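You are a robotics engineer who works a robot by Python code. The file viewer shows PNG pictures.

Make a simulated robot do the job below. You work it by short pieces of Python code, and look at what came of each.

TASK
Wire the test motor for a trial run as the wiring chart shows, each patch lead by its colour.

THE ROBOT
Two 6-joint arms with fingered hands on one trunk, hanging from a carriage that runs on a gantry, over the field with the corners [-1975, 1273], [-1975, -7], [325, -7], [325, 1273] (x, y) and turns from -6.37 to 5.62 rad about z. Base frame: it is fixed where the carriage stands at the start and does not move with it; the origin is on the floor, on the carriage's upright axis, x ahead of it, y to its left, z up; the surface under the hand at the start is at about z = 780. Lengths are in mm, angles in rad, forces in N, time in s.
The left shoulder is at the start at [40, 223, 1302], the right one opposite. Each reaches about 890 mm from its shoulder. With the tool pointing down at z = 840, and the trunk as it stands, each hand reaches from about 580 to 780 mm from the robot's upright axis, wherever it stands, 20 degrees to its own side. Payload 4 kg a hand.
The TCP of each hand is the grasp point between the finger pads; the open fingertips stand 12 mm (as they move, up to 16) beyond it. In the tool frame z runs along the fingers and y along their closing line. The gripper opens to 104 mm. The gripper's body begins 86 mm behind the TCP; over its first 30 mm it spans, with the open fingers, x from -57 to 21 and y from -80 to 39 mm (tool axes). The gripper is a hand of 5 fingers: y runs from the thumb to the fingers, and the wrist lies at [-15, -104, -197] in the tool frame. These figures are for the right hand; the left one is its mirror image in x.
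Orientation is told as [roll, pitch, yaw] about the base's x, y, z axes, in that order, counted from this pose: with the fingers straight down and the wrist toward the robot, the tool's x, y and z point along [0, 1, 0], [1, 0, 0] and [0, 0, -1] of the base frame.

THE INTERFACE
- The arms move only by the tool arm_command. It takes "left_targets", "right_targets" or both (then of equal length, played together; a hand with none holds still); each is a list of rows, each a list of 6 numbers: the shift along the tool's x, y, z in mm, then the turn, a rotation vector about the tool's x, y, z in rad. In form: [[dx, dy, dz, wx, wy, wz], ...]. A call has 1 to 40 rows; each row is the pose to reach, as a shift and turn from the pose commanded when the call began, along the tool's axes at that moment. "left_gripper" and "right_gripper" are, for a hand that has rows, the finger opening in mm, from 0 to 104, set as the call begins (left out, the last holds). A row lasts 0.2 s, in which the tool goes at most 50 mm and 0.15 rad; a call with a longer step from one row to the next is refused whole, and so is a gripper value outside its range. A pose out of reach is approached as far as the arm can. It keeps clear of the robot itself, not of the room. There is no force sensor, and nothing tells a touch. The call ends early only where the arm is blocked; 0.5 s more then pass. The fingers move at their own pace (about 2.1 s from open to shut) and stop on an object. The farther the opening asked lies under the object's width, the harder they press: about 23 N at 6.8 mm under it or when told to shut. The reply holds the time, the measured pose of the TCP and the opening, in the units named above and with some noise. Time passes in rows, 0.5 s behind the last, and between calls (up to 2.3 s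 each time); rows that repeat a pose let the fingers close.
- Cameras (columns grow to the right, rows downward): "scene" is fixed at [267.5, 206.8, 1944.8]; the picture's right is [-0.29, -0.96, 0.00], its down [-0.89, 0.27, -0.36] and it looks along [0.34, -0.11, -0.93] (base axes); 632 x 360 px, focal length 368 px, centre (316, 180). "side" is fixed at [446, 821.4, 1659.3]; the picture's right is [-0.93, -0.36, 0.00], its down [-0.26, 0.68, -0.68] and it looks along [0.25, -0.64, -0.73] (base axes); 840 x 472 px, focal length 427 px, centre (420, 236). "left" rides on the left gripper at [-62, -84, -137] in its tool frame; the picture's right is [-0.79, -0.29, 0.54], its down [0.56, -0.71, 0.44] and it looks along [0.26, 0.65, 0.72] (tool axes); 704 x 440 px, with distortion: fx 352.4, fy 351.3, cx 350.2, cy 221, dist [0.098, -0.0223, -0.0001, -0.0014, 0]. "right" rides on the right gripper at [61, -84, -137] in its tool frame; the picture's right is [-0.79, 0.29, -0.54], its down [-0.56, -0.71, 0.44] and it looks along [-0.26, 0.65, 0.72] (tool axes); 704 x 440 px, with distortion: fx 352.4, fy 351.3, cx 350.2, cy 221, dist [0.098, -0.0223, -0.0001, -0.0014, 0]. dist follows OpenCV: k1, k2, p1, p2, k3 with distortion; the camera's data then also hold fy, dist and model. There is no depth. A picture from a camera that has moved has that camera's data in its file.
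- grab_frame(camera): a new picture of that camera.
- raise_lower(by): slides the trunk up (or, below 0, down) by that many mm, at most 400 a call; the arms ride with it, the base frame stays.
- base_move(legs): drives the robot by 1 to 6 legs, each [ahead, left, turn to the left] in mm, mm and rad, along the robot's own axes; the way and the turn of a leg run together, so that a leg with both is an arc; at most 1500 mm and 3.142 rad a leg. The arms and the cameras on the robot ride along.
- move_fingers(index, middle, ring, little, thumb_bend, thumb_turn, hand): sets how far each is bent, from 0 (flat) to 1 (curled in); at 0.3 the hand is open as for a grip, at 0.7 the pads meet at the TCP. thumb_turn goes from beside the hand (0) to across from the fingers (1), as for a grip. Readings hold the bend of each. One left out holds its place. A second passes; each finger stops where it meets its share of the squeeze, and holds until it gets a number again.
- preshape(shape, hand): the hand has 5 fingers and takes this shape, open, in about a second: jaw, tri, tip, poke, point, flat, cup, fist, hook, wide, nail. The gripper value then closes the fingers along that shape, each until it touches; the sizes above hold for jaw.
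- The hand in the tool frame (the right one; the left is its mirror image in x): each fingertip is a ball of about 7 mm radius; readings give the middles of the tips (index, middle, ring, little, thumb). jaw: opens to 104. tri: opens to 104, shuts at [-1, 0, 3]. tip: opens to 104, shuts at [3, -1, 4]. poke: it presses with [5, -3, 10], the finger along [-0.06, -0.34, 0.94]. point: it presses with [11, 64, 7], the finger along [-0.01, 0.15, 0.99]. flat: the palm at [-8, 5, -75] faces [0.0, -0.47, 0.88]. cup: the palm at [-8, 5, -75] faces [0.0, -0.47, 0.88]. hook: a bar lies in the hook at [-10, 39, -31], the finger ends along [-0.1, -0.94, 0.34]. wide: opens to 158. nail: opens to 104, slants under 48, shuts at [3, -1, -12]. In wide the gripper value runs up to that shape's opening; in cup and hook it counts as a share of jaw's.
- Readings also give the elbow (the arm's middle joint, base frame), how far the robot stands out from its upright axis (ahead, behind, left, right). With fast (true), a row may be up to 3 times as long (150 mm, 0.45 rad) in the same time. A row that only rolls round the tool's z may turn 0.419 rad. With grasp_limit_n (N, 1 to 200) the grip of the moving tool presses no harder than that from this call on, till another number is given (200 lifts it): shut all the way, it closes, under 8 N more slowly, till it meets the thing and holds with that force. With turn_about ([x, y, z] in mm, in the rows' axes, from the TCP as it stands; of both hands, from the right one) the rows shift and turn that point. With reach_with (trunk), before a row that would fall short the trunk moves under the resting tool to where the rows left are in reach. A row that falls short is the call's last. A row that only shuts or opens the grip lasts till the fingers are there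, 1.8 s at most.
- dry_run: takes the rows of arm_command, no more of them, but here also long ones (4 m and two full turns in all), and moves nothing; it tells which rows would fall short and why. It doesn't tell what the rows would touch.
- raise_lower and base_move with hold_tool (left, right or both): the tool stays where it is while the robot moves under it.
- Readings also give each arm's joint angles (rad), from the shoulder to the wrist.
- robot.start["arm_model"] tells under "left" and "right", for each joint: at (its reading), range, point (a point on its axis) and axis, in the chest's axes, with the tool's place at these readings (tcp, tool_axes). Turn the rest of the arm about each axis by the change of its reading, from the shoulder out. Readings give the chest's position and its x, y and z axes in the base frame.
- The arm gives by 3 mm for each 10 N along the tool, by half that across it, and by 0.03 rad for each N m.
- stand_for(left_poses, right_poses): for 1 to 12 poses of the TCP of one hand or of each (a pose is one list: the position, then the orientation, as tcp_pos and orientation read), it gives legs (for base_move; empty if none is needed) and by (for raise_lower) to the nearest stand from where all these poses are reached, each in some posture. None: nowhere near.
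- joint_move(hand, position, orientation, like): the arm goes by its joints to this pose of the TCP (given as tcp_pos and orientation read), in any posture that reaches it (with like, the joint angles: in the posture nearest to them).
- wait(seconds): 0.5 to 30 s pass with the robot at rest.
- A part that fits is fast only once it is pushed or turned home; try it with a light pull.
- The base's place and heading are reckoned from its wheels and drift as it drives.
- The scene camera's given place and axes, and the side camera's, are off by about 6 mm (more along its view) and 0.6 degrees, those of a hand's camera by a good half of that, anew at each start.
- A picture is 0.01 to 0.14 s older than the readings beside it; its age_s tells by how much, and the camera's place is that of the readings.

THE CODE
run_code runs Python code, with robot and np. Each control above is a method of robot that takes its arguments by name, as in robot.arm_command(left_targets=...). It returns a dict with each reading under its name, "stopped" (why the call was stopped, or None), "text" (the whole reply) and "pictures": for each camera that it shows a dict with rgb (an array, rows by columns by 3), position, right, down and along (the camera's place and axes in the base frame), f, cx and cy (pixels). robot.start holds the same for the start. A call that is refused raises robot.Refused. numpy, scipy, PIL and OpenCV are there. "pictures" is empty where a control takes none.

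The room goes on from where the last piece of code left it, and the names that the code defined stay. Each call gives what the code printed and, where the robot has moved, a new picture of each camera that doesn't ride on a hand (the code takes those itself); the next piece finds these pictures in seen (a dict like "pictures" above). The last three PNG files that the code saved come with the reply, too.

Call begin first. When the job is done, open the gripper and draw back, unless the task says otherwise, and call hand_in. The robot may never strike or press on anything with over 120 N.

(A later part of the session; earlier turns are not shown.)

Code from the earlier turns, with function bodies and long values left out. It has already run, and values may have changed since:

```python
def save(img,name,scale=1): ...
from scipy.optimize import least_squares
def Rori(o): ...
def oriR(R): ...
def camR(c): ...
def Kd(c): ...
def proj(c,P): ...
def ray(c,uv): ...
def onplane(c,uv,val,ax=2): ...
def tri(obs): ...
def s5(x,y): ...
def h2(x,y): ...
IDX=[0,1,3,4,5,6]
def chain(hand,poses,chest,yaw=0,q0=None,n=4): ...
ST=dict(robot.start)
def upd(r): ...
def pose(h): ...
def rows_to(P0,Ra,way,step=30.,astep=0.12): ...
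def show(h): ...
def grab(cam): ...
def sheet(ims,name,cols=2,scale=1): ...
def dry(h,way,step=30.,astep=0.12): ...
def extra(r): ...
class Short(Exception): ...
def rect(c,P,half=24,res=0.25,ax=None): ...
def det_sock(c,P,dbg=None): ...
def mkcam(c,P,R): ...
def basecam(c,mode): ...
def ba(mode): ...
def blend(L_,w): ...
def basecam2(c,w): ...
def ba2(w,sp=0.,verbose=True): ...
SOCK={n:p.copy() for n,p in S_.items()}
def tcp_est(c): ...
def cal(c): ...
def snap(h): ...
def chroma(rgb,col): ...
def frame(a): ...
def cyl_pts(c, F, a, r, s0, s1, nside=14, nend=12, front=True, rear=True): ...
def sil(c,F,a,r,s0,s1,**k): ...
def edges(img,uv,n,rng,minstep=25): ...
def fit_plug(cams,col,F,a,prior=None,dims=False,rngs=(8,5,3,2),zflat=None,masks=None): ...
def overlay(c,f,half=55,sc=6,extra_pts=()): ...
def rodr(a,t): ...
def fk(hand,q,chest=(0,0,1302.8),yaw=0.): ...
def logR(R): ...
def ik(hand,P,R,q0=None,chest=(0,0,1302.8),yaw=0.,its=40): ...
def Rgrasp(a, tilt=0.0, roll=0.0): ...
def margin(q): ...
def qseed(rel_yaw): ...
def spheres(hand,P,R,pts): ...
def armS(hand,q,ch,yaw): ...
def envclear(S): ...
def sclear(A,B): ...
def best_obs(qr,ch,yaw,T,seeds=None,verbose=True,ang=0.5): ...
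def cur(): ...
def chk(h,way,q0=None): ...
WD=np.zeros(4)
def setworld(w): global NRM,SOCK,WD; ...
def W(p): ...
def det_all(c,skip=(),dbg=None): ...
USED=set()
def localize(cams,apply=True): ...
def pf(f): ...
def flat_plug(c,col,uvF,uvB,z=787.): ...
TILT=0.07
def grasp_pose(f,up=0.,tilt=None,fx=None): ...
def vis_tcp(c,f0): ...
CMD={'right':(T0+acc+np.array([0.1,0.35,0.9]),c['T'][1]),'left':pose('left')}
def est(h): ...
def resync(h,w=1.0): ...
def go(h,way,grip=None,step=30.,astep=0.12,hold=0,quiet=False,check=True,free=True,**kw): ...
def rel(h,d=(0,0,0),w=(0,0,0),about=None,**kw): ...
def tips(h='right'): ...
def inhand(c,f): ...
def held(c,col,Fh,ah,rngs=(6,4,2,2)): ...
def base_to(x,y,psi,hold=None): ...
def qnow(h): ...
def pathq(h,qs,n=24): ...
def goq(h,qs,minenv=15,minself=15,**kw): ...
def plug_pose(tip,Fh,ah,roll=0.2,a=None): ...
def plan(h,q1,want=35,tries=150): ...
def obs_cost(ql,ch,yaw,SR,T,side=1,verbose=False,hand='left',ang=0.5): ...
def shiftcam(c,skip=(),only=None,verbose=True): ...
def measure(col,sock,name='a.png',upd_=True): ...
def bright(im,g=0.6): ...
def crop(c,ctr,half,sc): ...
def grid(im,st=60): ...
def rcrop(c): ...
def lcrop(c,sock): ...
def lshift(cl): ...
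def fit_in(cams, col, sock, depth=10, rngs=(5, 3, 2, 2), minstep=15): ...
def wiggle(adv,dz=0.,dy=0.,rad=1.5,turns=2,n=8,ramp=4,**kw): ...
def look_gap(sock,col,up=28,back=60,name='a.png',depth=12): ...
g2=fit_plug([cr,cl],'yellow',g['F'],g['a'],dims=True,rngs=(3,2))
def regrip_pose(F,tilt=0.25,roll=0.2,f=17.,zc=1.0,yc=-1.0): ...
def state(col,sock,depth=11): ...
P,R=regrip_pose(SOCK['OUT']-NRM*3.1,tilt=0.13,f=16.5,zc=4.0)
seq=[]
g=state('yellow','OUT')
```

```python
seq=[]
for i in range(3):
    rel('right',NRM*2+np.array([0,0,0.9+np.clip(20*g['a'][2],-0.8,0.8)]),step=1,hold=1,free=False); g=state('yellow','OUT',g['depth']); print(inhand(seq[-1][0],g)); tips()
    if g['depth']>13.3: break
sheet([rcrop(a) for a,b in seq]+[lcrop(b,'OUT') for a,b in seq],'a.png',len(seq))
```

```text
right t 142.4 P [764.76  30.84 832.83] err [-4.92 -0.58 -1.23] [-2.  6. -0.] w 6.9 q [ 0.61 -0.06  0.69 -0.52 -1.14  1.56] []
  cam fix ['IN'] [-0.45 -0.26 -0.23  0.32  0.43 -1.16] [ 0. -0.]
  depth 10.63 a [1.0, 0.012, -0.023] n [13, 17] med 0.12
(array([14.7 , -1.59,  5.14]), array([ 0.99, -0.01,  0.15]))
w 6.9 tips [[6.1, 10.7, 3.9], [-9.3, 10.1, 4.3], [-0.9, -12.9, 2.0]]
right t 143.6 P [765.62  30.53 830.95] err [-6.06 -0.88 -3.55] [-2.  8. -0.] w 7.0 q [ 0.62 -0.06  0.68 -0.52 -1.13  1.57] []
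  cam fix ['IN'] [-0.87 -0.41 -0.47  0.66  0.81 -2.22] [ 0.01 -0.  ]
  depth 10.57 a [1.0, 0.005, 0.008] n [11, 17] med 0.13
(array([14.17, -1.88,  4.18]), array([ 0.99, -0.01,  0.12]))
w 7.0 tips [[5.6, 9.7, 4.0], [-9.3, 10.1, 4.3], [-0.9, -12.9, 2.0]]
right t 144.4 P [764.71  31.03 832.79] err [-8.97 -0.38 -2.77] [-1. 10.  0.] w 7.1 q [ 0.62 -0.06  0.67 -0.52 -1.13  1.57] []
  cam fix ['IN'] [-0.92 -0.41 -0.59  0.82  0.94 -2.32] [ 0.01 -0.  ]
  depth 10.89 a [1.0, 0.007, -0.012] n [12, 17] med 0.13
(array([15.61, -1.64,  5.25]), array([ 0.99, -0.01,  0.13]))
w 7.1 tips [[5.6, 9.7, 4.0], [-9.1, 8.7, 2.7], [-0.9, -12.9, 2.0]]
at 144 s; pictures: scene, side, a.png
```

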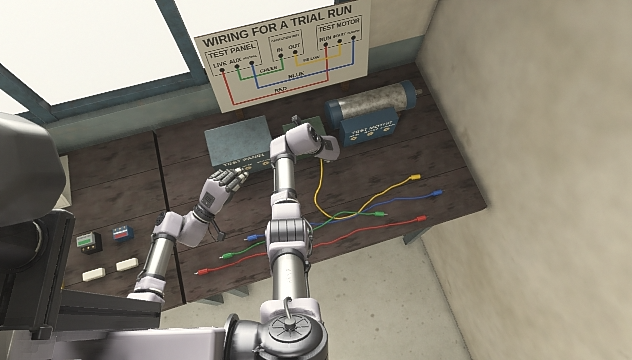

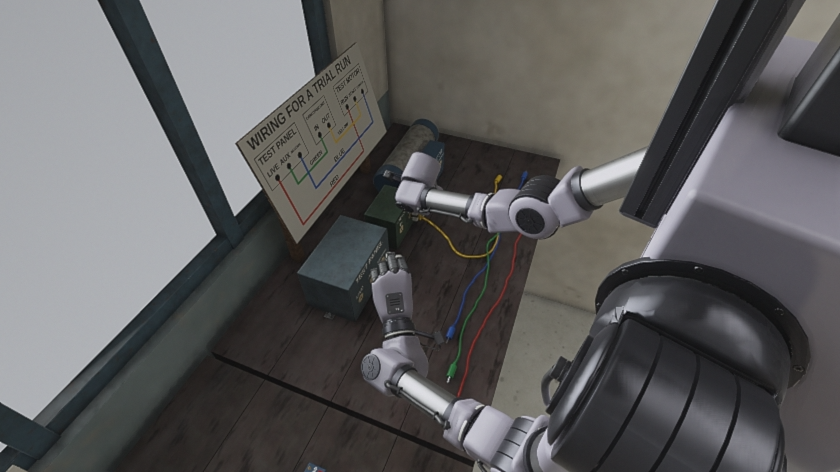

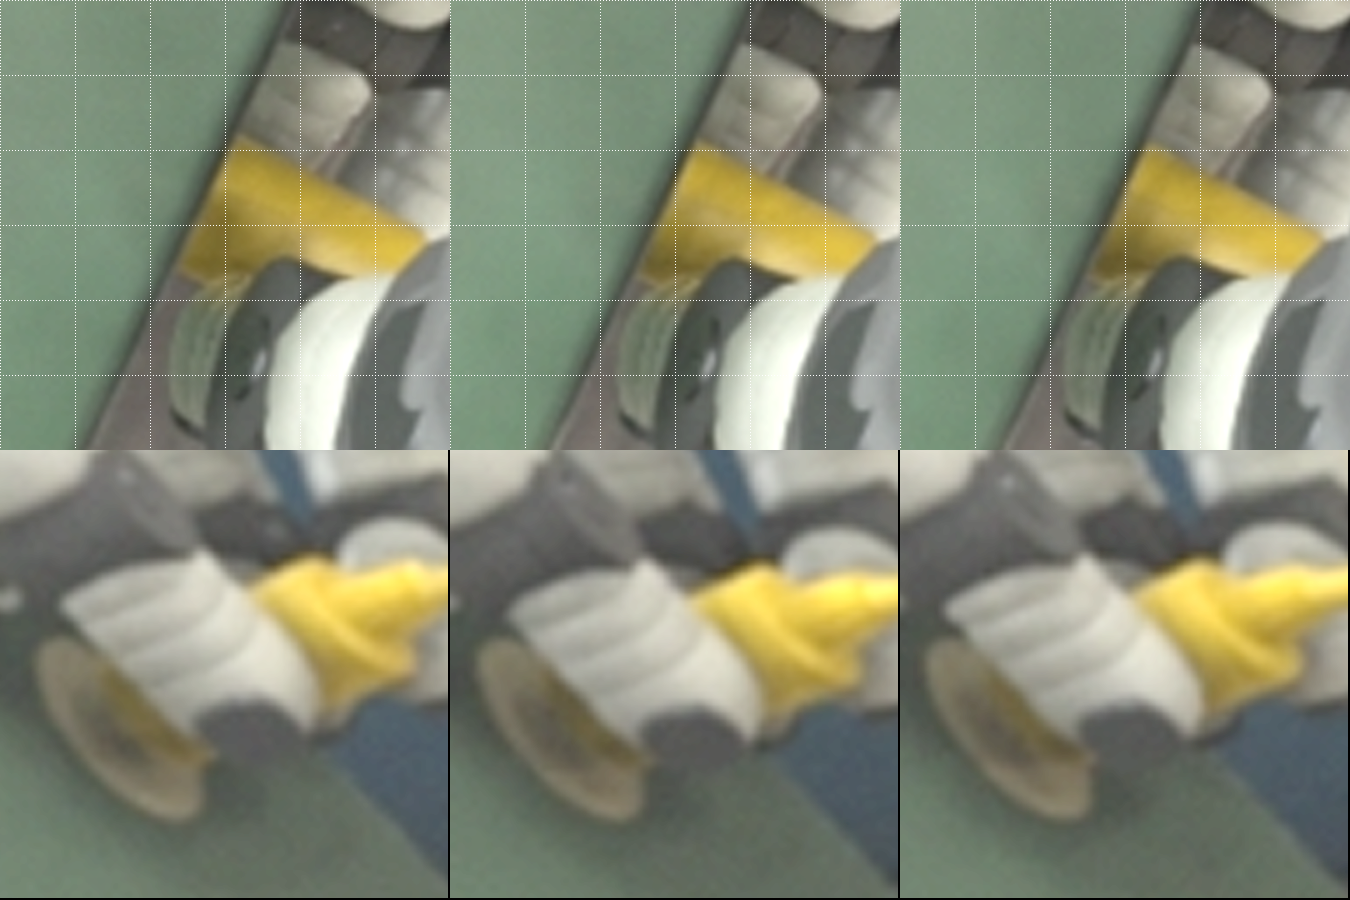

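```python
seq=[]
rel('right',-NRM*9+np.array([0,0,-3.0]),step=2,hold=1,free=False); g=state('yellow','OUT',11)
for i in range(3):
    rel('right',-NRM*1.5+np.array([0,0,-0.6]),step=1,hold=2,free=False); g=state('yellow','OUT',g['depth']); print(inhand(seq[-1][0],g))
    if g['depth']<9: break
sheet([rcrop(a) for a,b in seq]+[lcrop(b,'OUT') for a,b in seq],'a.png',len(seq),0.8)
```

```text
right t 145.7 P [763.55  31.59 830.78] err [7.84 0.56 0.99] [-0. -9.  2.] w 7.1 q [ 0.6  -0.06  0.71 -0.51 -1.13  1.56] []
  cam fix ['IN'] [ 0.02  0.02 -0.04  0.08  0.04  0.07] [-0.  0.]
  depth 10.68 a [0.999, -0.046, -0.019] n [12, 17] med 0.16
right t 146.6 P [763.73  31.87 831.37] err [9.52 0.84 2.18] [ -0. -11.   4.] w 7.1 q [ 0.59 -0.06  0.73 -0.51 -1.14  1.56] []
  cam fix ['IN'] [ 0.43  0.24  0.22 -0.31 -0.41  1.1 ] [-0.  0.]
  depth 10.52 a [0.997, -0.071, -0.027] n [14, 17] med 0.24
(array([16.42, -1.06,  4.19]), array([0.99, 0.08, 0.14]))
right t 147.5 P [763.27  31.88 831.62] err [1.03 0.01 0.86] [-0. -2. -0.] w 7.1 q [ 0.58 -0.06  0.73 -0.51 -1.14  1.55] []
  cam fix ['IN'] [ 0.56  0.28  0.36 -0.52 -0.61  1.39] [-0.  0.]
  depth 10.52 a [0.997, -0.074, -0.037] n [14, 17] med 0.2
(array([16.79, -0.99,  4.45]), array([0.98, 0.08, 0.15]))
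right t 148.4 P [762.54  32.41 830.45] err [1.8  0.54 0.28] [ 0. -3. -1.] w 7.1 q [ 0.58 -0.06  0.74 -0.51 -1.14  1.55] []
  cam fix ['IN'] [ 0.7   0.34  0.41 -0.58 -0.7   1.76] [-0.  0.]
  depth 9.91 a [0.998, -0.067, -0.019] n [14, 17] med 0.17
(array([17.11, -1.41,  3.75]), array([0.99, 0.07, 0.14]))
at 148 s; pictures: scene, side, a.png
```

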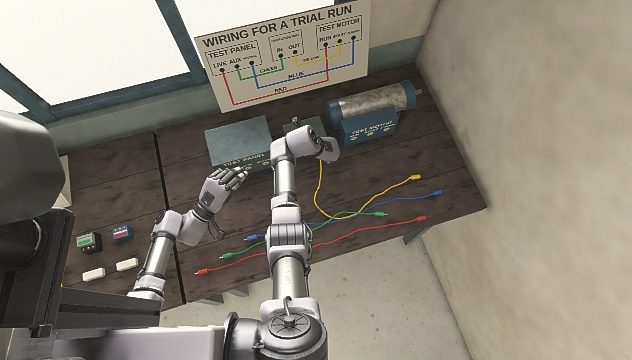

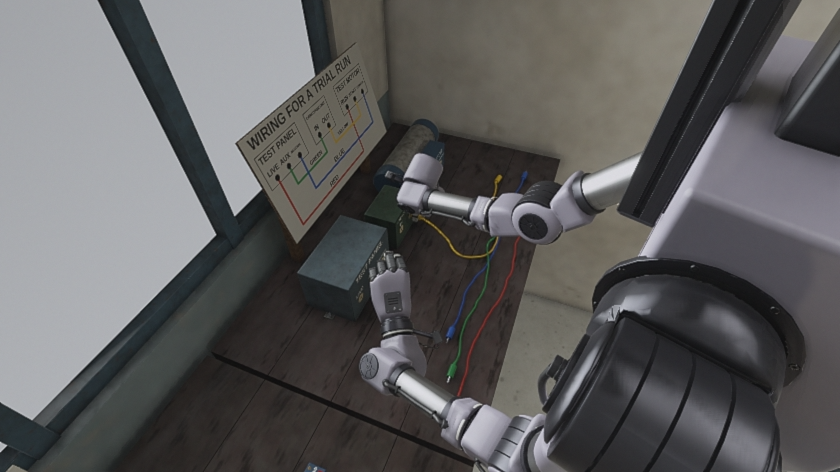

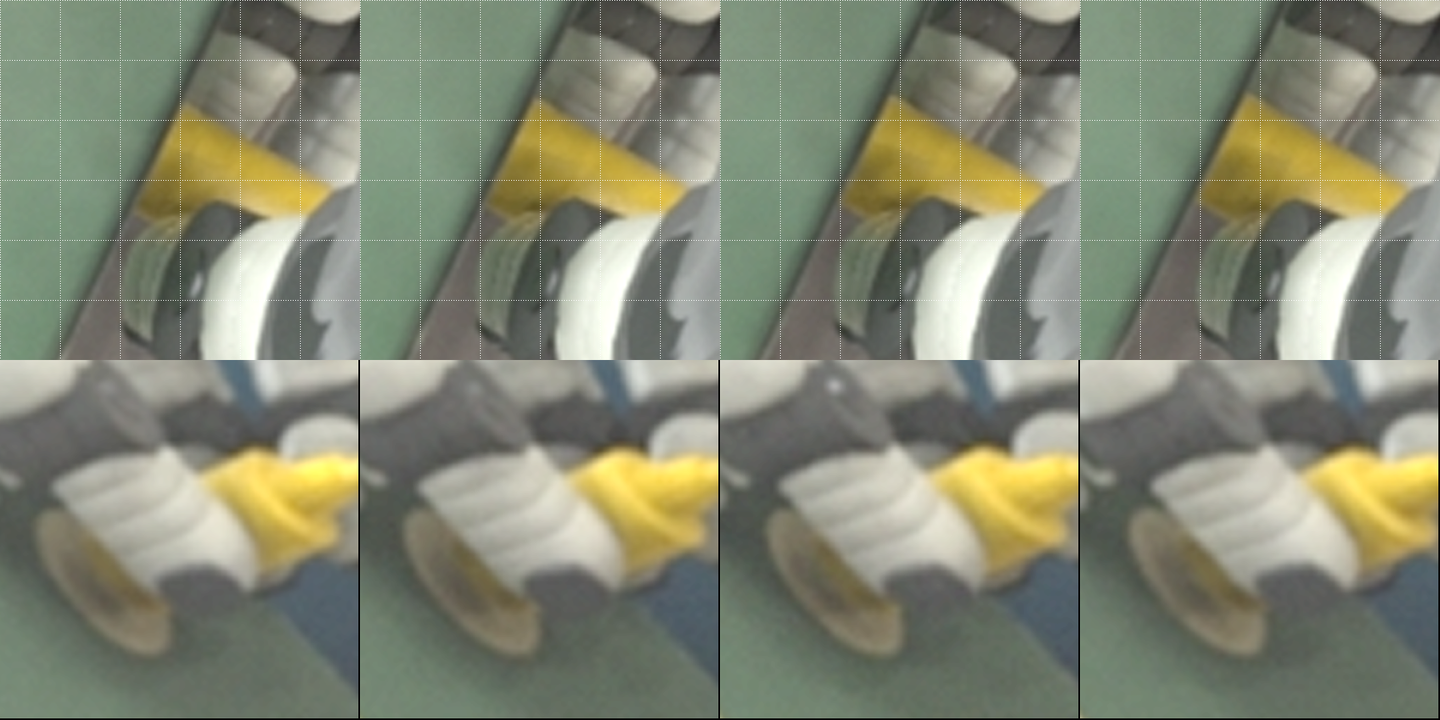

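```python
def go(h,way,grip=None,step=30.,astep=0.12,hold=0,quiet=False,check=True,free=True,**kw):
    if isinstance(way,tuple): way=[way]
    P0,Ra=CMD[h]; rows=rows_to(P0,Ra,way,step,astep); rows+= [rows[-1]]*hold
    assert len(rows)<=40,len(rows)
    if check:
        d=robot.dry_run(**{h+'_targets':rows})
        if 'every row is in reach' not in d['text']: raise Short(d['text'].split('\n')[0])
    a={h+'_targets':rows}; a.update(kw)
    if grip is not None: a[h+'_gripper']=grip
    r=upd(robot.arm_command(**a)); CMD[h]=(np.array(way[-1][0],float),way[-1][1])
    P,R=est(h); e=P-CMD[h][0]; ea=logR(R@CMD[h][1].T); ex=[l for l in extra(r) if 'allow a turn' not in l]
    if not quiet or np.linalg.norm(e)>3.5 or ex: print(h,'t',ST['t'],'P',P,'err',e,(ea*1000).round(),'w',ST[h+'_grip_width'],'q',np.array(ST[h+'_joint angles'])[IDX],ex)
    if r['stopped'] or (free and np.linalg.norm(e)>8): resync(h,1.0); raise Short('stopped or fell short: '+str(r['stopped']))
    elif free: resync(h,0.2)
    return r
seq=[]
rel('right',NRM*10+np.array([0,0,3.5]),step=1.5,hold=2,free=False); g=state('yellow','OUT',11)
rel('right',-NRM*5+np.array([0,0,-2]),step=2,hold=1,free=False)
rel('right',grip=30,hold=2,free=False); resync('right')
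rel('right',-NRM*10+np.array([0,0,28]),step=8,hold=1)
cr=look_gap('OUT','yellow',up=32,back=55); cl=lshift(grab('left'))
g=fit_in([cr,cl],'yellow','OUT',depth=11); g2=fit_plug([cr,cl],'yellow',g['F'],g['a'],rngs=(3,2)); pf(g2); print(g2['F']-SOCK['OUT'])
sheet([bright(crop(cr,proj(cr,SOCK['OUT']-NRM*8)[0],35,10),0.7),bright(crop(cl,proj(cl,SOCK['OUT']-NRM*14)[0],32,11),0.7)],'a.png')
```

```text
right t 150.5 P [764.5   31.8  831.23] err [-6.24 -0.07 -2.44] [-0.  9. -4.] w 7.1 q [ 0.61 -0.06  0.68 -0.52 -1.13  1.57] []
  cam fix ['IN'] [-0.66 -0.34 -0.37  0.53  0.66 -1.68] [ 0. -0.]
  depth 9.99 a [0.999, -0.032, -0.007] n [13, 17] med 0.21
right t 151.4 P [763.56  30.9  830.91] err [-2.18 -0.97 -0.76] [ 0.  4. -1.] w 7.1 q [ 0.6  -0.06  0.7  -0.51 -1.13  1.56] []
right t 153.2 P [764.27  29.92 831.  ] err [-1.46 -1.95 -0.67] [-0.  3. -4.] w 31.2 q [ 0.6  -0.06  0.7  -0.51 -1.13  1.56] []
right t 154.4 P [754.57  30.48 860.09] err [0.3  0.56 1.09] [-0. -2.  0.] w 31.2 q [ 0.53 -0.06  0.92 -0.49 -1.26  1.49] []
right t 155.5 P [729.3   30.89 861.47] err [0.39 1.62 0.17] [ 5. -3. -2.] w 31.2 q [ 0.48 -0.06  1.01 -0.47 -1.35  1.43] []
cam [ -3.09  50.66 190.45]
  cam fix ['IN'] [ 0.2   0.08  0.31 -0.52 -0.45  0.45] [-0. -0.]
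  depth 9.99 a [1.0, 0.001, -0.01] n [48, 46] med 0.24
F [779.92  33.39 829.34] a [1.0, 0.011, -0.011] n [48, 41] med 0.22 rb 7.0
[-3.99  0.12  0.04]
at 156 s; pictures: scene, side, a.png
```

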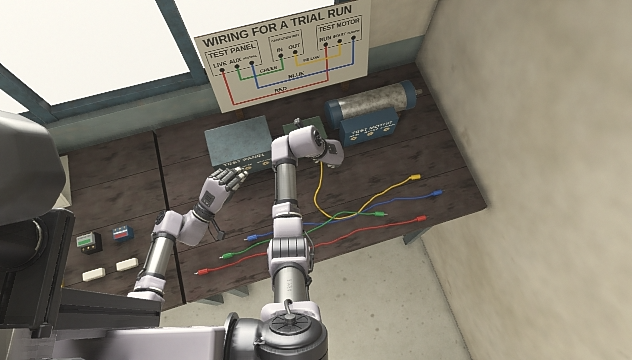

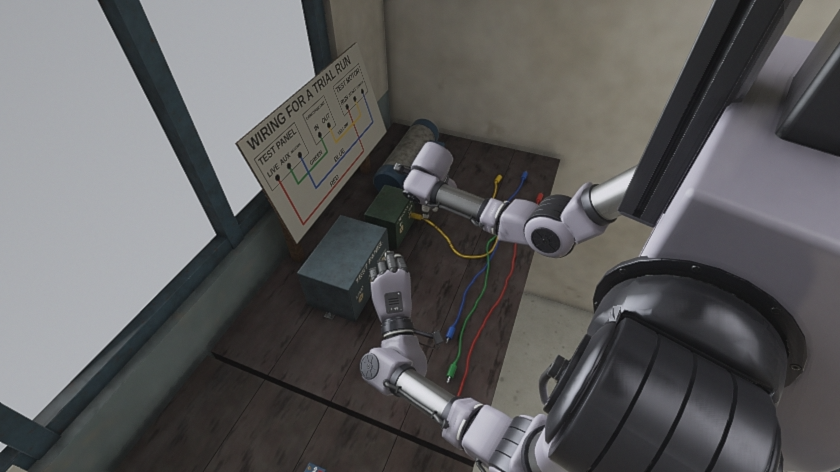

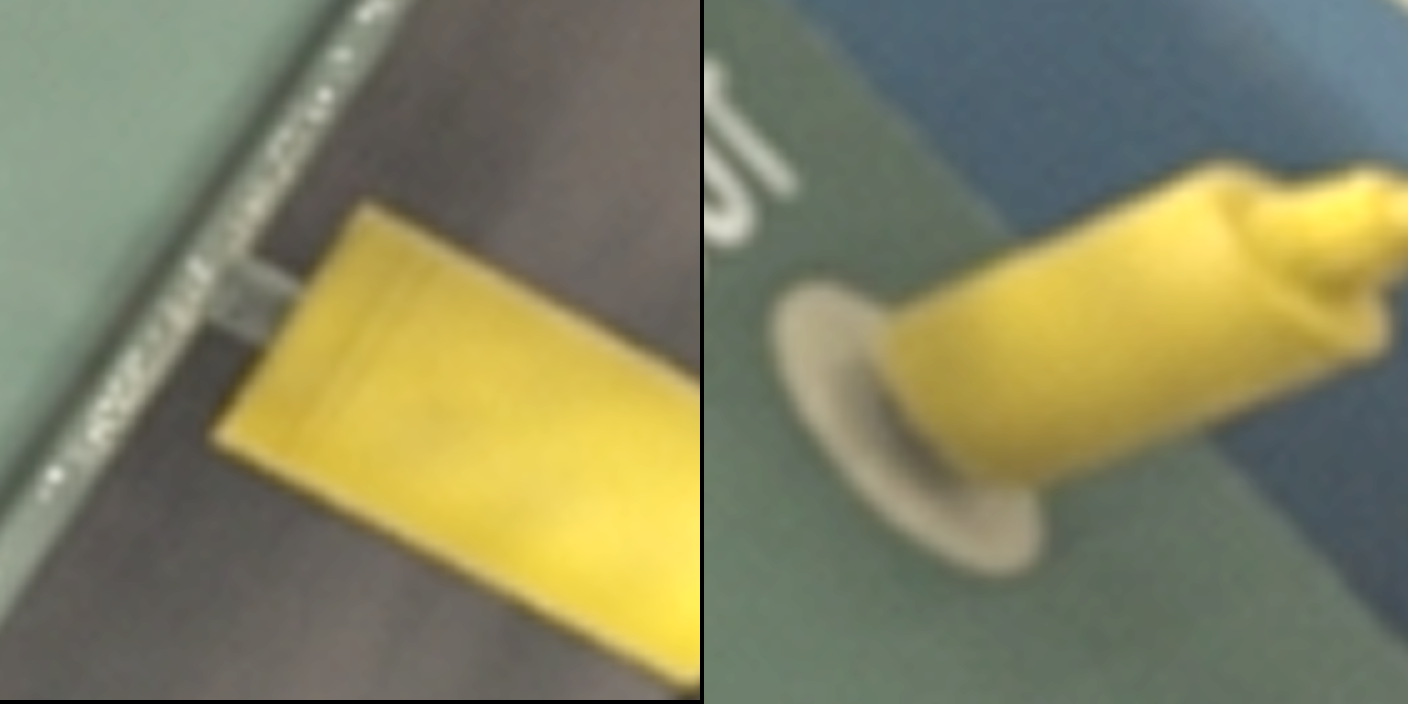

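```python
P,R=regrip_pose(g2['F'],tilt=0.3,f=16.,zc=3.3)
go('right',[(P+np.array([-3,0,28]),R)],step=12,hold=1)
go('right',[(P,R)],step=6,hold=1)
for i in range(2): rel('right',(0,0,0),hold=1,quiet=True)
rel('right',grip=0,hold=2,grasp_limit_n=200,free=False); tips(); seq=[]; g=state('yellow','OUT',10)
for i in range(4):
    rel('right',NRM*3+np.array([0,0,1.2+np.clip(20*g['a'][2],-0.8,0.8)]),step=1,hold=2,free=False); g=state('yellow','OUT',g['depth']); print(inhand(seq[-1][0],g)); tips()
    if g['depth']>13.3: break
sheet([rcrop(a) for a,b in seq],'a.png',3); sheet([lcrop(b,'OUT') for a,b in seq],'b.png',3)
```

```text
right t 156.7 P [759.87  32.5  861.5 ] err [-0.08  0.72  1.26] [ 2. -3.  5.] w 31.2 q [ 0.44 -0.06  1.05 -0.46 -1.15  1.55] []
right t 158.1 P [763.44  31.89 831.19] err [ 0.49  0.11 -1.04] [ 3. -1. -3.] w 31.2 q [ 0.47 -0.06  0.9  -0.49 -1.05  1.62] []
right t 161.3 P [763.39  32.09 831.14] err [ 0.25  0.31 -0.59] [ 1. -1. -2.] w 7.4 q [ 0.47 -0.06  0.9  -0.49 -1.05  1.62] []
w 7.4 tips [[5.4, 10.7, 3.8], [-10.6, 10.1, 3.6], [-0.1, -12.0, 2.4]]
  cam fix ['IN'] [ 0.2   0.1   0.2  -0.31 -0.32  0.5 ] [-0.  0.]
  depth 10.02 a [0.999, 0.004, -0.037] n [33, 17] med 0.17
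right t 162.6 P [764.07  31.63 831.67] err [-2.06 -0.15 -0.52] [ 1.  1. -2.] w 7.3 q [ 0.47 -0.06  0.89 -0.49 -1.05  1.63] []
  cam fix ['IN'] [-0.11 -0.07 -0.04  0.04  0.09 -0.3 ] [ 0. -0.]
  depth 10.27 a [0.999, 0.016, -0.037] n [34, 16] med 0.14
(array([14.41, -0.87,  7.1 ]), array([ 0.94, -0.01,  0.33]))
w 7.3 tips [[5.4, 10.7, 3.8], [-10.6, 10.1, 3.6], [-0.1, -12.0, 2.4]]
right t 163.9 P [765.16  32.31 832.52] err [-3.98  0.54 -0.13] [ 0.  4. -3.] w 7.3 q [ 0.48 -0.06  0.88 -0.5  -1.05  1.63] []
  cam fix ['IN'] [-0.57 -0.32 -0.21  0.26  0.44 -1.48] [ 0. -0.]
  depth 10.78 a [0.999, 0.001, -0.034] n [32, 16] med 0.22
(array([13.99, -0.32,  7.29]), array([0.95, 0.  , 0.32]))
w 7.3 tips [[5.4, 10.7, 3.8], [-10.6, 10.1, 3.6], [-0.1, -12.0, 2.4]]
right t 165.3 P [765.34  32.29 831.7 ] err [-6.79  0.51 -1.47] [ 2.  9. -3.] w 7.4 q [ 0.49 -0.06  0.87 -0.5  -1.05  1.63] []
  cam fix ['IN'] [-0.88 -0.41 -0.49  0.68  0.83 -2.25] [ 0.01 -0.  ]
  depth 10.54 a [1.0, -0.007, -0.03] n [32, 16] med 0.29
(array([13.71, -0.57,  6.68]), array([0.95, 0.01, 0.32]))
w 7.4 tips [[6.3, 9.8, 3.2], [-10.6, 10.1, 3.6], [-1.0, -11.3, 2.3]]
right t 166.6 P [769.16  31.82 831.87] err [-5.98  0.05 -1.9 ] [ 2.  7. -3.] w 7.4 q [ 0.5  -0.06  0.84 -0.5  -1.04  1.64] []
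  cam fix ['IN'] [-0.74 -0.35 -0.53  0.76  0.84 -1.86] [ 0.01 -0.  ]
  depth 13.79 a [1.0, 0.002, -0.026] n [29, 20] med 0.15
(array([12.95, -0.7 ,  6.74]), array([ 0.95, -0.  ,  0.31]))
w 7.4 tips [[6.3, 9.8, 3.2], [-9.9, 8.9, 3.7], [-0.1, -12.6, 2.5]]
at 167 s; pictures: scene, side, a.png, b.png
```

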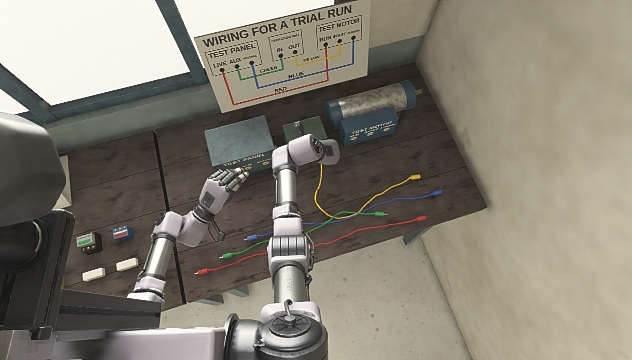

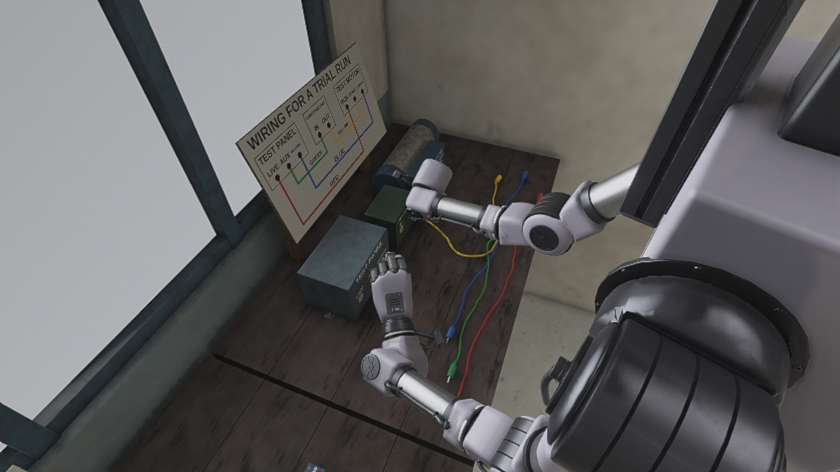

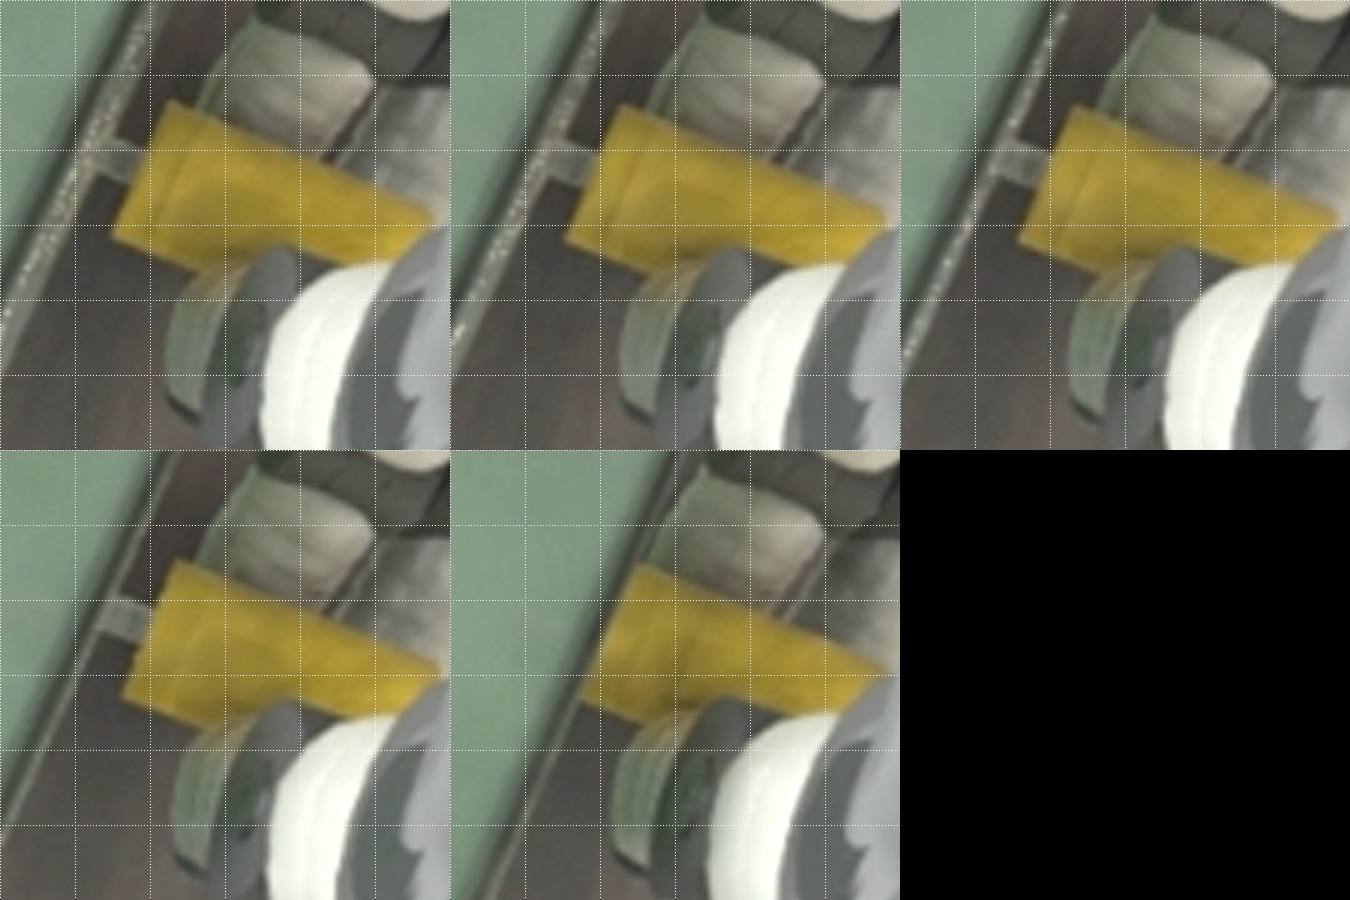

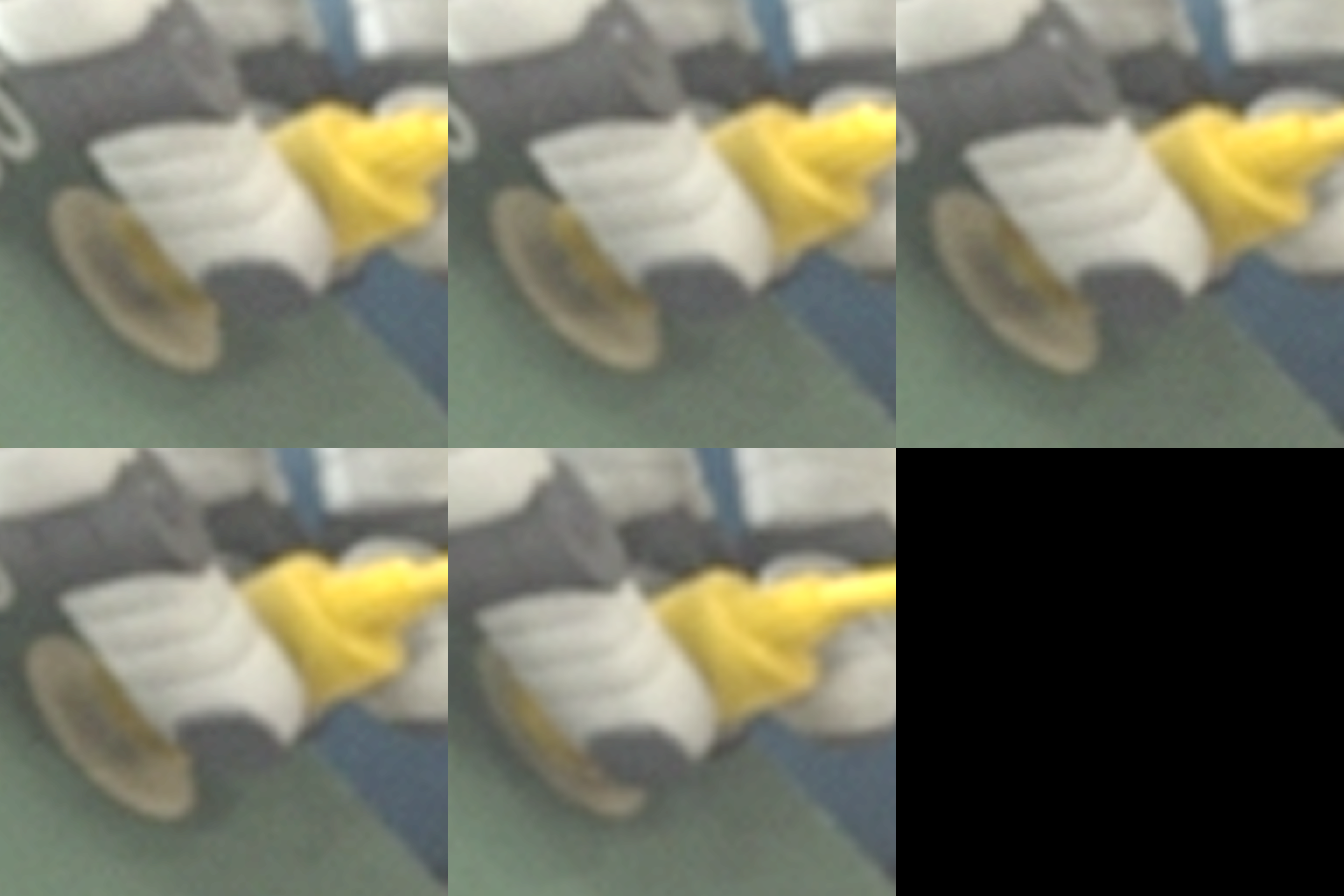

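```python
seq=[]
rel('right',NRM*2.5+np.array([0,0,0.8]),step=1,hold=2,free=False); g=state('yellow','OUT',14)
def unload():
    e=est('right')[0]-CMD['right'][0]; rel('right',e*0.92,step=2,hold=1,free=False)
def release(sock,col,opening=30):
    unload(); rel('right',grip=opening,hold=2,free=False); resync('right',0.5)
    rel('right',-NRM*10+np.array([0,0,28]),step=8,hold=1)
    cr=look_gap(sock,col,up=32,back=55); cl=lshift(grab('left'))
    g=fit_in([cr,cl],col,sock,depth=13.5); g2=fit_plug([cr,cl],col,g['F'],g['a'],rngs=(3,2)); pf(g2); print('front-socket',g2['F']-SOCK[sock])
    sheet([bright(crop(cr,proj(cr,SOCK[sock]-NRM*8)[0],35,10),0.7),bright(crop(cl,proj(cl,SOCK[sock]-NRM*14)[0],32,11),0.7)],'a.png'); return g2
g2=release('OUT','yellow'); USED.add('OUT')
```

```text
right t 167.7 P [769.58  31.66 831.79] err [-8.06 -0.12 -2.77] [ 2. 10. -2.] w 7.3 q [ 0.51 -0.06  0.83 -0.5  -1.04  1.64] []
  cam fix ['IN'] [-1.06 -0.44 -0.69  0.95  1.06 -2.64] [ 0.01 -0.  ]
  depth 13.56 a [1.0, 0.006, -0.021] n [28, 18] med 0.15
right t 168.8 P [768.81  32.03 830.53] err [-1.41  0.36 -1.49] [ 1.  4. -0.] w 7.3 q [ 0.49 -0.06  0.86 -0.5  -1.04  1.63] []
right t 170.9 P [770.13  32.08 832.08] err [-0.1   0.41  0.07] [ 1. -1. -4.] w 32.1 q [ 0.5  -0.06  0.86 -0.5  -1.04  1.64] []
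right t 172.3 P [759.16  32.18 861.76] err [-1.01  0.3   1.71] [ 1. -1. -0.] w 30.5 q [ 0.44 -0.06  1.05 -0.47 -1.16  1.56] []
right t 173.4 P [728.64  29.48 860.83] err [-0.27  0.21 -0.47] [ 1. -4.  1.] w 30.5 q [ 0.48 -0.06  1.01 -0.48 -1.34  1.42] []
cam [ -4.13  50.17 189.67]
  cam fix ['IN'] [ 0.12  0.04  0.23 -0.39 -0.32  0.27] [-0. -0.]
  depth 14.4 a [1.0, -0.007, -0.022] n [48, 43] med 0.19
F [784.34  33.31 829.4 ] a [1.0, -0.005, -0.019] n [48, 34] med 0.17 rb 7.0
front-socket [0.43 0.04 0.1 ]
at 173 s; pictures: scene, side, a.png
```

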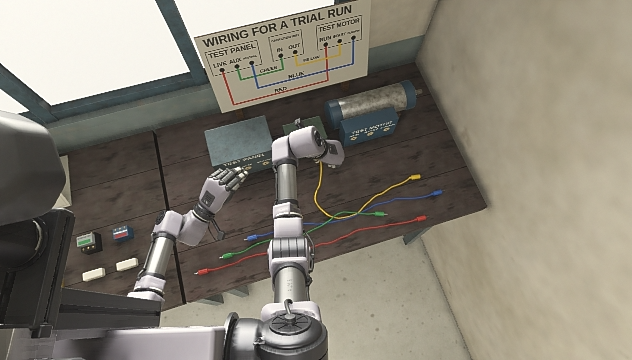

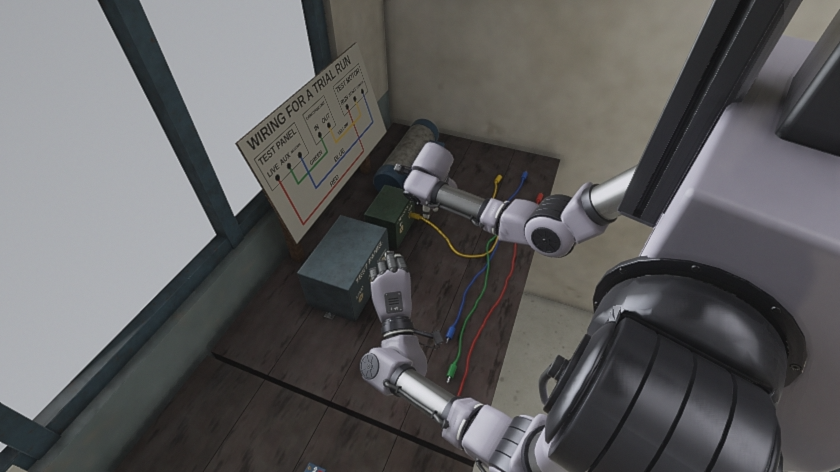

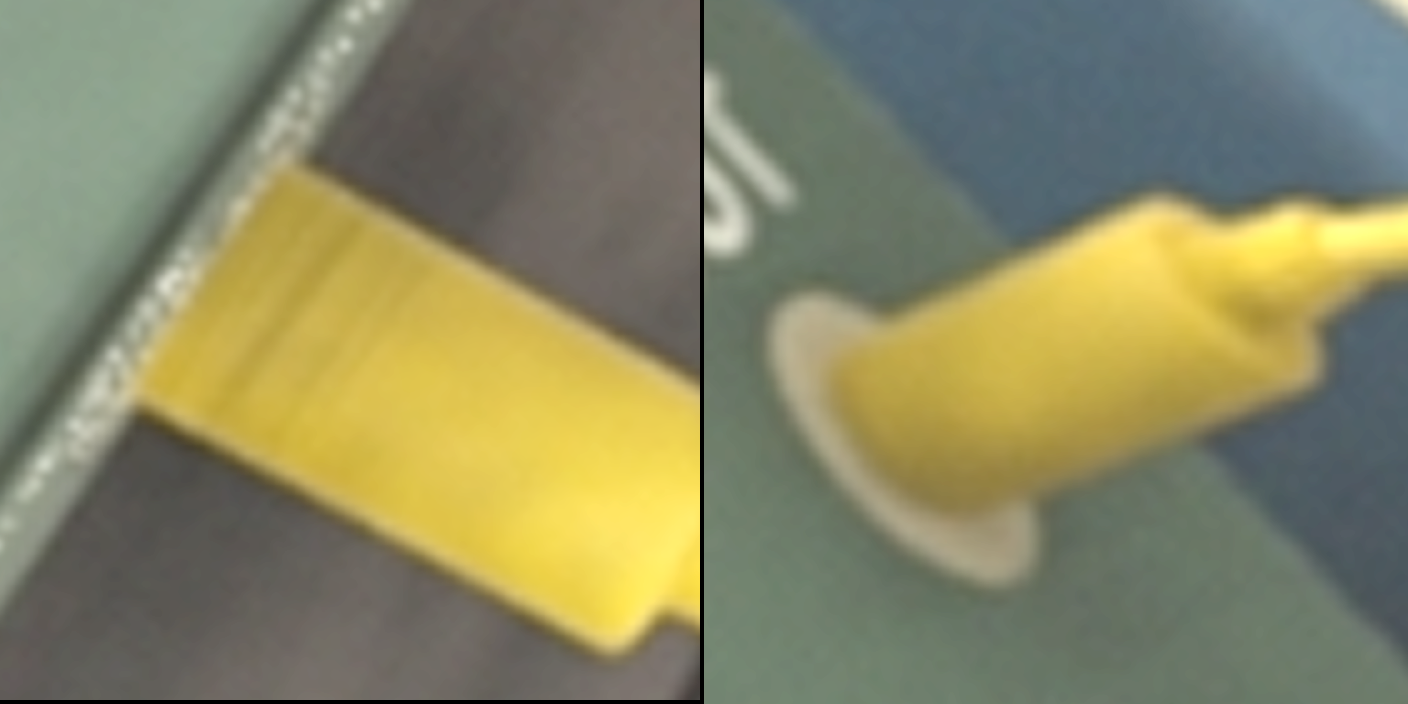

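```python
QPARK=np.array([0.15,0.12,0,2.15,0.9,-1.3,-1.0])
print(armS('left',QPARK,*cur())[3].round())
qs=plan('left',QPARK,tries=60); goq('left',qs)
go('right',[((700,60,920),Rgrasp(NRM,TILT,0.2))],step=20)
base_to(270,660,-0.15)
show('right')
```

```text
[[ 798.  478. 1099.   28.]
 [ 791.  492. 1138.   48.]
 [ 774.  525. 1169.   55.]
 [ 749.  581. 1183.   45.]
 [ 679.  588. 1141.   32.]
 [ 718.  649. 1209.   62.]
 [ 438.  700. 1059.   62.]
 [ 470.  690. 1074.   62.]
 [ 501.  680. 1089.   62.]
 [ 528.  671. 1102.   50.]
 [ 675.  616. 1241.   58.]
 [ 601.  644. 1171.   45.]]
path clear env 43 self 93 12
left t 176.3 P [ 803.35  474.67 1097.43] err [ 2.79 -1.13  2.29] [-3.  2. -1.] w 8.0 q [ 0.16  0.12  2.14  0.9  -1.3  -1.  ] []
right t 177.6 P [699.97  60.85 921.21] err [-0.03  0.85  1.21] [-0. -5. -0.] w 30.5 q [ 0.37 -0.12  1.37 -0.53 -1.57  1.32] []
base (array([ 269. ,  656.1, 1391.5]), np.float64(-0.14693180303362258)) []
right t 179.8 P [767.2 298.9 920.7] o [0.073, 0.2, -1.445] w 30.6 q [0.375, -0.122, 0.0, 1.368, -0.531, -1.567, 1.318] elb [436.5, 447.2, 1084.1] chest [269.0, 656.1, 1391.5]
at 180 s; pictures: scene, side
```

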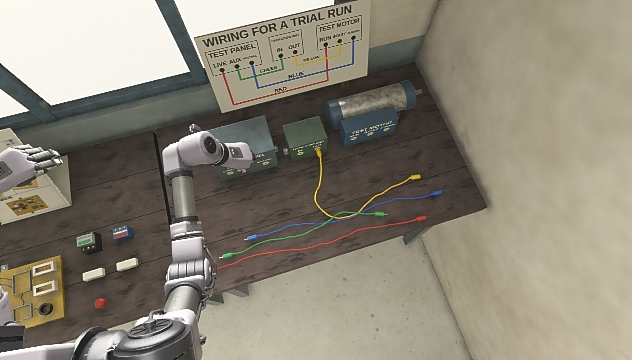

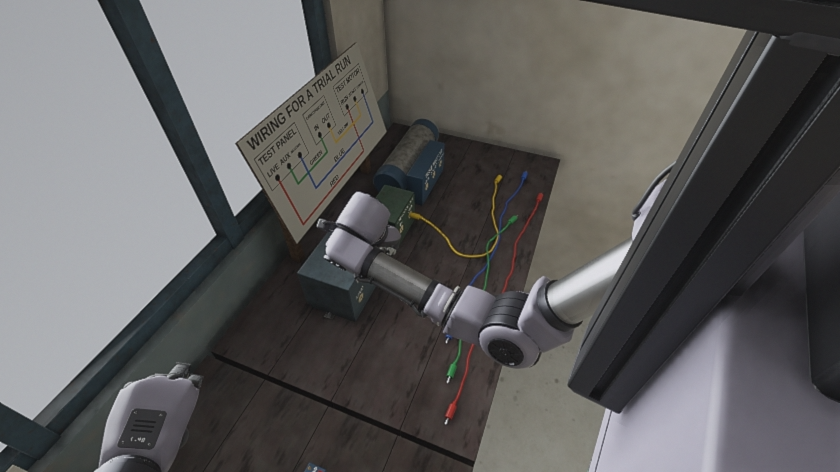

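```python
def base_clear(legs_world,hold=None):
    ch,yaw=cur(); m={'left':1e9,'right':1e9}; p0=np.r_[ch[:2],yaw]; qs={h:qnow(h) for h in m}
    for p1 in legs_world:
        for s in np.linspace(0,1,8):
            p=p0+(np.array(p1)-p0)*s; c_=np.r_[p[:2],ch[2]]
            for h in m:
                if h==hold:
                    qs[h],e,_=ik(h,*CMD[h],qs[h],c_,p[2])
                    if e>1 or qs[h][1]<-0.26: print('hold fails',p,qs[h],e); m[h]=-99
                    m[h]=min(m[h],envclear(armS(h,qs[h],c_,p[2])[3])[2:].min())
                else: m[h]=min(m[h],envclear(armS(h,qs[h],c_,p[2])[3]).min())
        p0=np.array(p1)
    return m
def base_to(x,y,psi,hold=None,turn_first=False,minc=25):
    ch,yaw=cur(); mid=(ch[0],ch[1],psi) if turn_first else (x,y,yaw)
    m=base_clear([mid,(x,y,psi)],hold); print('base clearance',m)
    if min(m.values())<minc: raise Short('base clearance')
    d=rodr((0,0,1),-(psi if turn_first else yaw))@np.array([x-ch[0],y-ch[1],0]); legs=[]
    if np.hypot(d[0],d[1])>4: legs.append([float(d[0]),float(d[1]),0.])
    if abs(psi-yaw)>0.01: legs.insert(0 if turn_first else len(legs),[0.,0.,float(psi-yaw)])
    kw={'hold_tool':hold} if hold else {}
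    r=upd(robot.base_move(legs=legs,**kw)); print('base',cur(),extra(r)); resync('left'); resync('right'); return r
way=[((690,290,930),Rgrasp(NRM,TILT,0.2)),((660,230,910),Rori((0,-0.2,-0.2)))]
chk('right',way); go('right',way,hold=1); V=[snap('right')]
way=[((590,280,880),Rori((0.07,0,0)))]; chk('right',way); go('right',way,hold=1); V.append(snap('right'))
localize(V); sheet(V,'a.png')
```

```text
q [ 0.19 -0.11  1.66 -0.55 -1.7   1.35] e 0.0 elb [ 375.  453. 1061.] wr [ 661.  353. 1143.] env 76.0 (np.int64(0), np.int64(0))
  q [-0.24  0.34  1.93  0.16 -0.84  0.23] e 0.0 elb [ 211.  324. 1069.] wr [ 518.  244. 1083.] env 89.0 (np.int64(0), np.int64(0))
right t 183.3 P [660.93 231.04 910.83] err [0.93 1.04 0.83] [ 0. -1.  3.] w 30.6 q [-0.24  0.34  1.94  0.16 -0.84  0.23] []
  q [-0.36  0.38  2.05  0.4  -1.01  0.03] e 0.0 elb [ 174.  317. 1081.] wr [ 486.  251. 1076.] env 86.0 (np.int64(0), np.int64(7))
right t 184.7 P [591.51 278.15 880.69] err [ 1.51 -1.85  0.69] [-2.  2. -1.] w 30.6 q [-0.35  0.38  2.04  0.41 -1.01  0.04] []
world [-1.65 -0.63  0.36] -0.0024 rms 0.24 [['LIVE', 'AUX', 'NEU'], ['LIVE', 'AUX']]
at 185 s; pictures: scene, side, a.png
```

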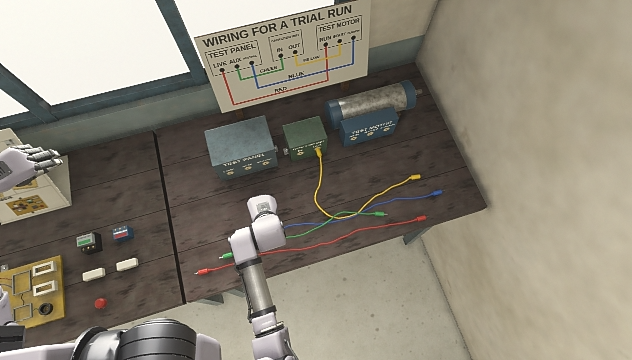

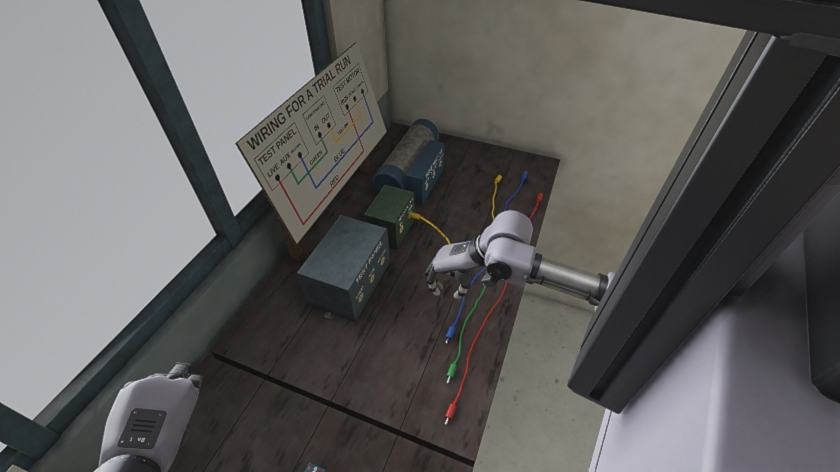

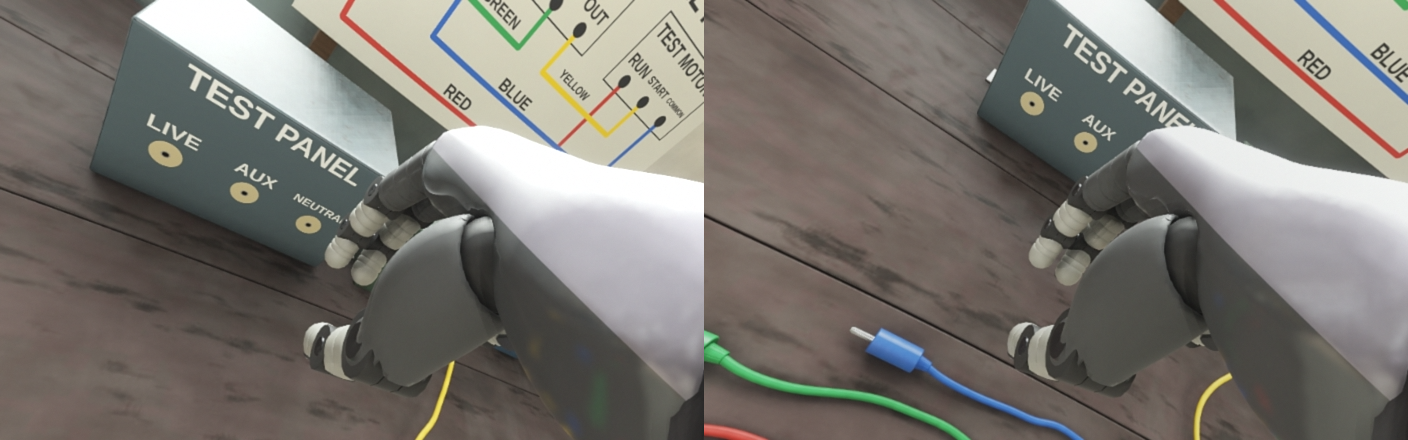

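```python
def localize(cams,apply=True):
    obs=[(c,det_all(c,USED)) for c in cams]; w0=WD.copy(); wp=np.r_[w0[:2],0,0]
    def res(x):
        setworld(x); out=[]
        for c,o in obs:
            for n,uv in o.items(): out+=list(proj(c,SOCK[n])[0]-uv)
        return np.r_[out,(x-wp)*[0.05,0.05,1.0,250]]
    s=least_squares(res,w0,loss='soft_l1',f_scale=0.7,x_scale=[1,1,1,0.002]); setworld(s.x if apply else w0)
    print('world',s.x[:3],round(s.x[3],4),'rms',np.sqrt((s.fun[:-4]**2).mean()).round(2),[list(o) for c,o in obs]); return s.x
localize(V)
c=V[1]; f=flat_plug(c,'blue',(872-704,339),(918-704,362)); pf(f)
for uv in [(800-704,391),(850-704,398),(900-704,408)]:
    p=onplane(c,uv,782.5); print(p,Rgrasp(f['a']).T@(p-f['F']))
def pick1(f,col,opening=28):
    way=[grasp_pose(f,35)]; chk('right',way)
    go('right',way,grip=opening,hold=2); c1=snap('right')
    g=fit_plug([c1],col,f['F'],f['a'],zflat=787,rngs=(5,3,2)); pf(g)
    go('right',grasp_pose(g,9),hold=1,step=10); c=snap('right'); g=fit_plug([c],col,g['F'],g['a'],zflat=787,rngs=(4,2)); pf(g); print(inhand(c,g))
    save(c['rgb'][180:440,180:500],'a.png',3); return g
FX=16.5
g=pick1(f,'blue',26)
```

```text
world [-0.98 -0.66  0.19] -0.0002 rms 0.26 [['LIVE', 'AUX', 'NEU'], ['LIVE', 'AUX']]
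F [565.25 334.26 787.  ] a [0.02, 1.0, 0.0] n [48] med 0.07 rb 7.0
[531.62 349.06 782.5 ] [ 14.11 -33.93   4.51]
[536.59 326.6  782.5 ] [ -8.24 -28.5    4.5 ]
[541.05 300.77 782.5 ] [-33.98 -23.51   4.49]
  q [-0.42  0.19  1.96  0.29 -0.9  -0.07] e 0.0 elb [ 158.  382. 1070.] wr [ 460.  291. 1022.] env 33.0 (np.int64(0), np.int64(7))
right t 185.8 P [565.33 315.94 827.73] err [ 0.42 -1.83  1.04] [-1.  3. -3.] w 26.7 q [-0.41  0.2   1.96  0.29 -0.9  -0.07] []
F [565.54 333.87 787.  ] a [0.024, 1.0, -0.0] n [37] med 0.13 rb 7.0
right t 186.7 P [564.35 316.81 800.85] err [-0.8  -0.57  0.16] [-1.  4.  1.] w 26.7 q [-0.4   0.17  1.87  0.29 -0.83 -0.11] []
F [564.97 334.11 786.99] a [0.026, 1.0, 0.001] n [41] med 0.1 rb 7.0
(array([15.67, -0.27, 15.21]), array([1.  , 0.  , 0.07]))
at 187 s; pictures: scene, side, a.png
```

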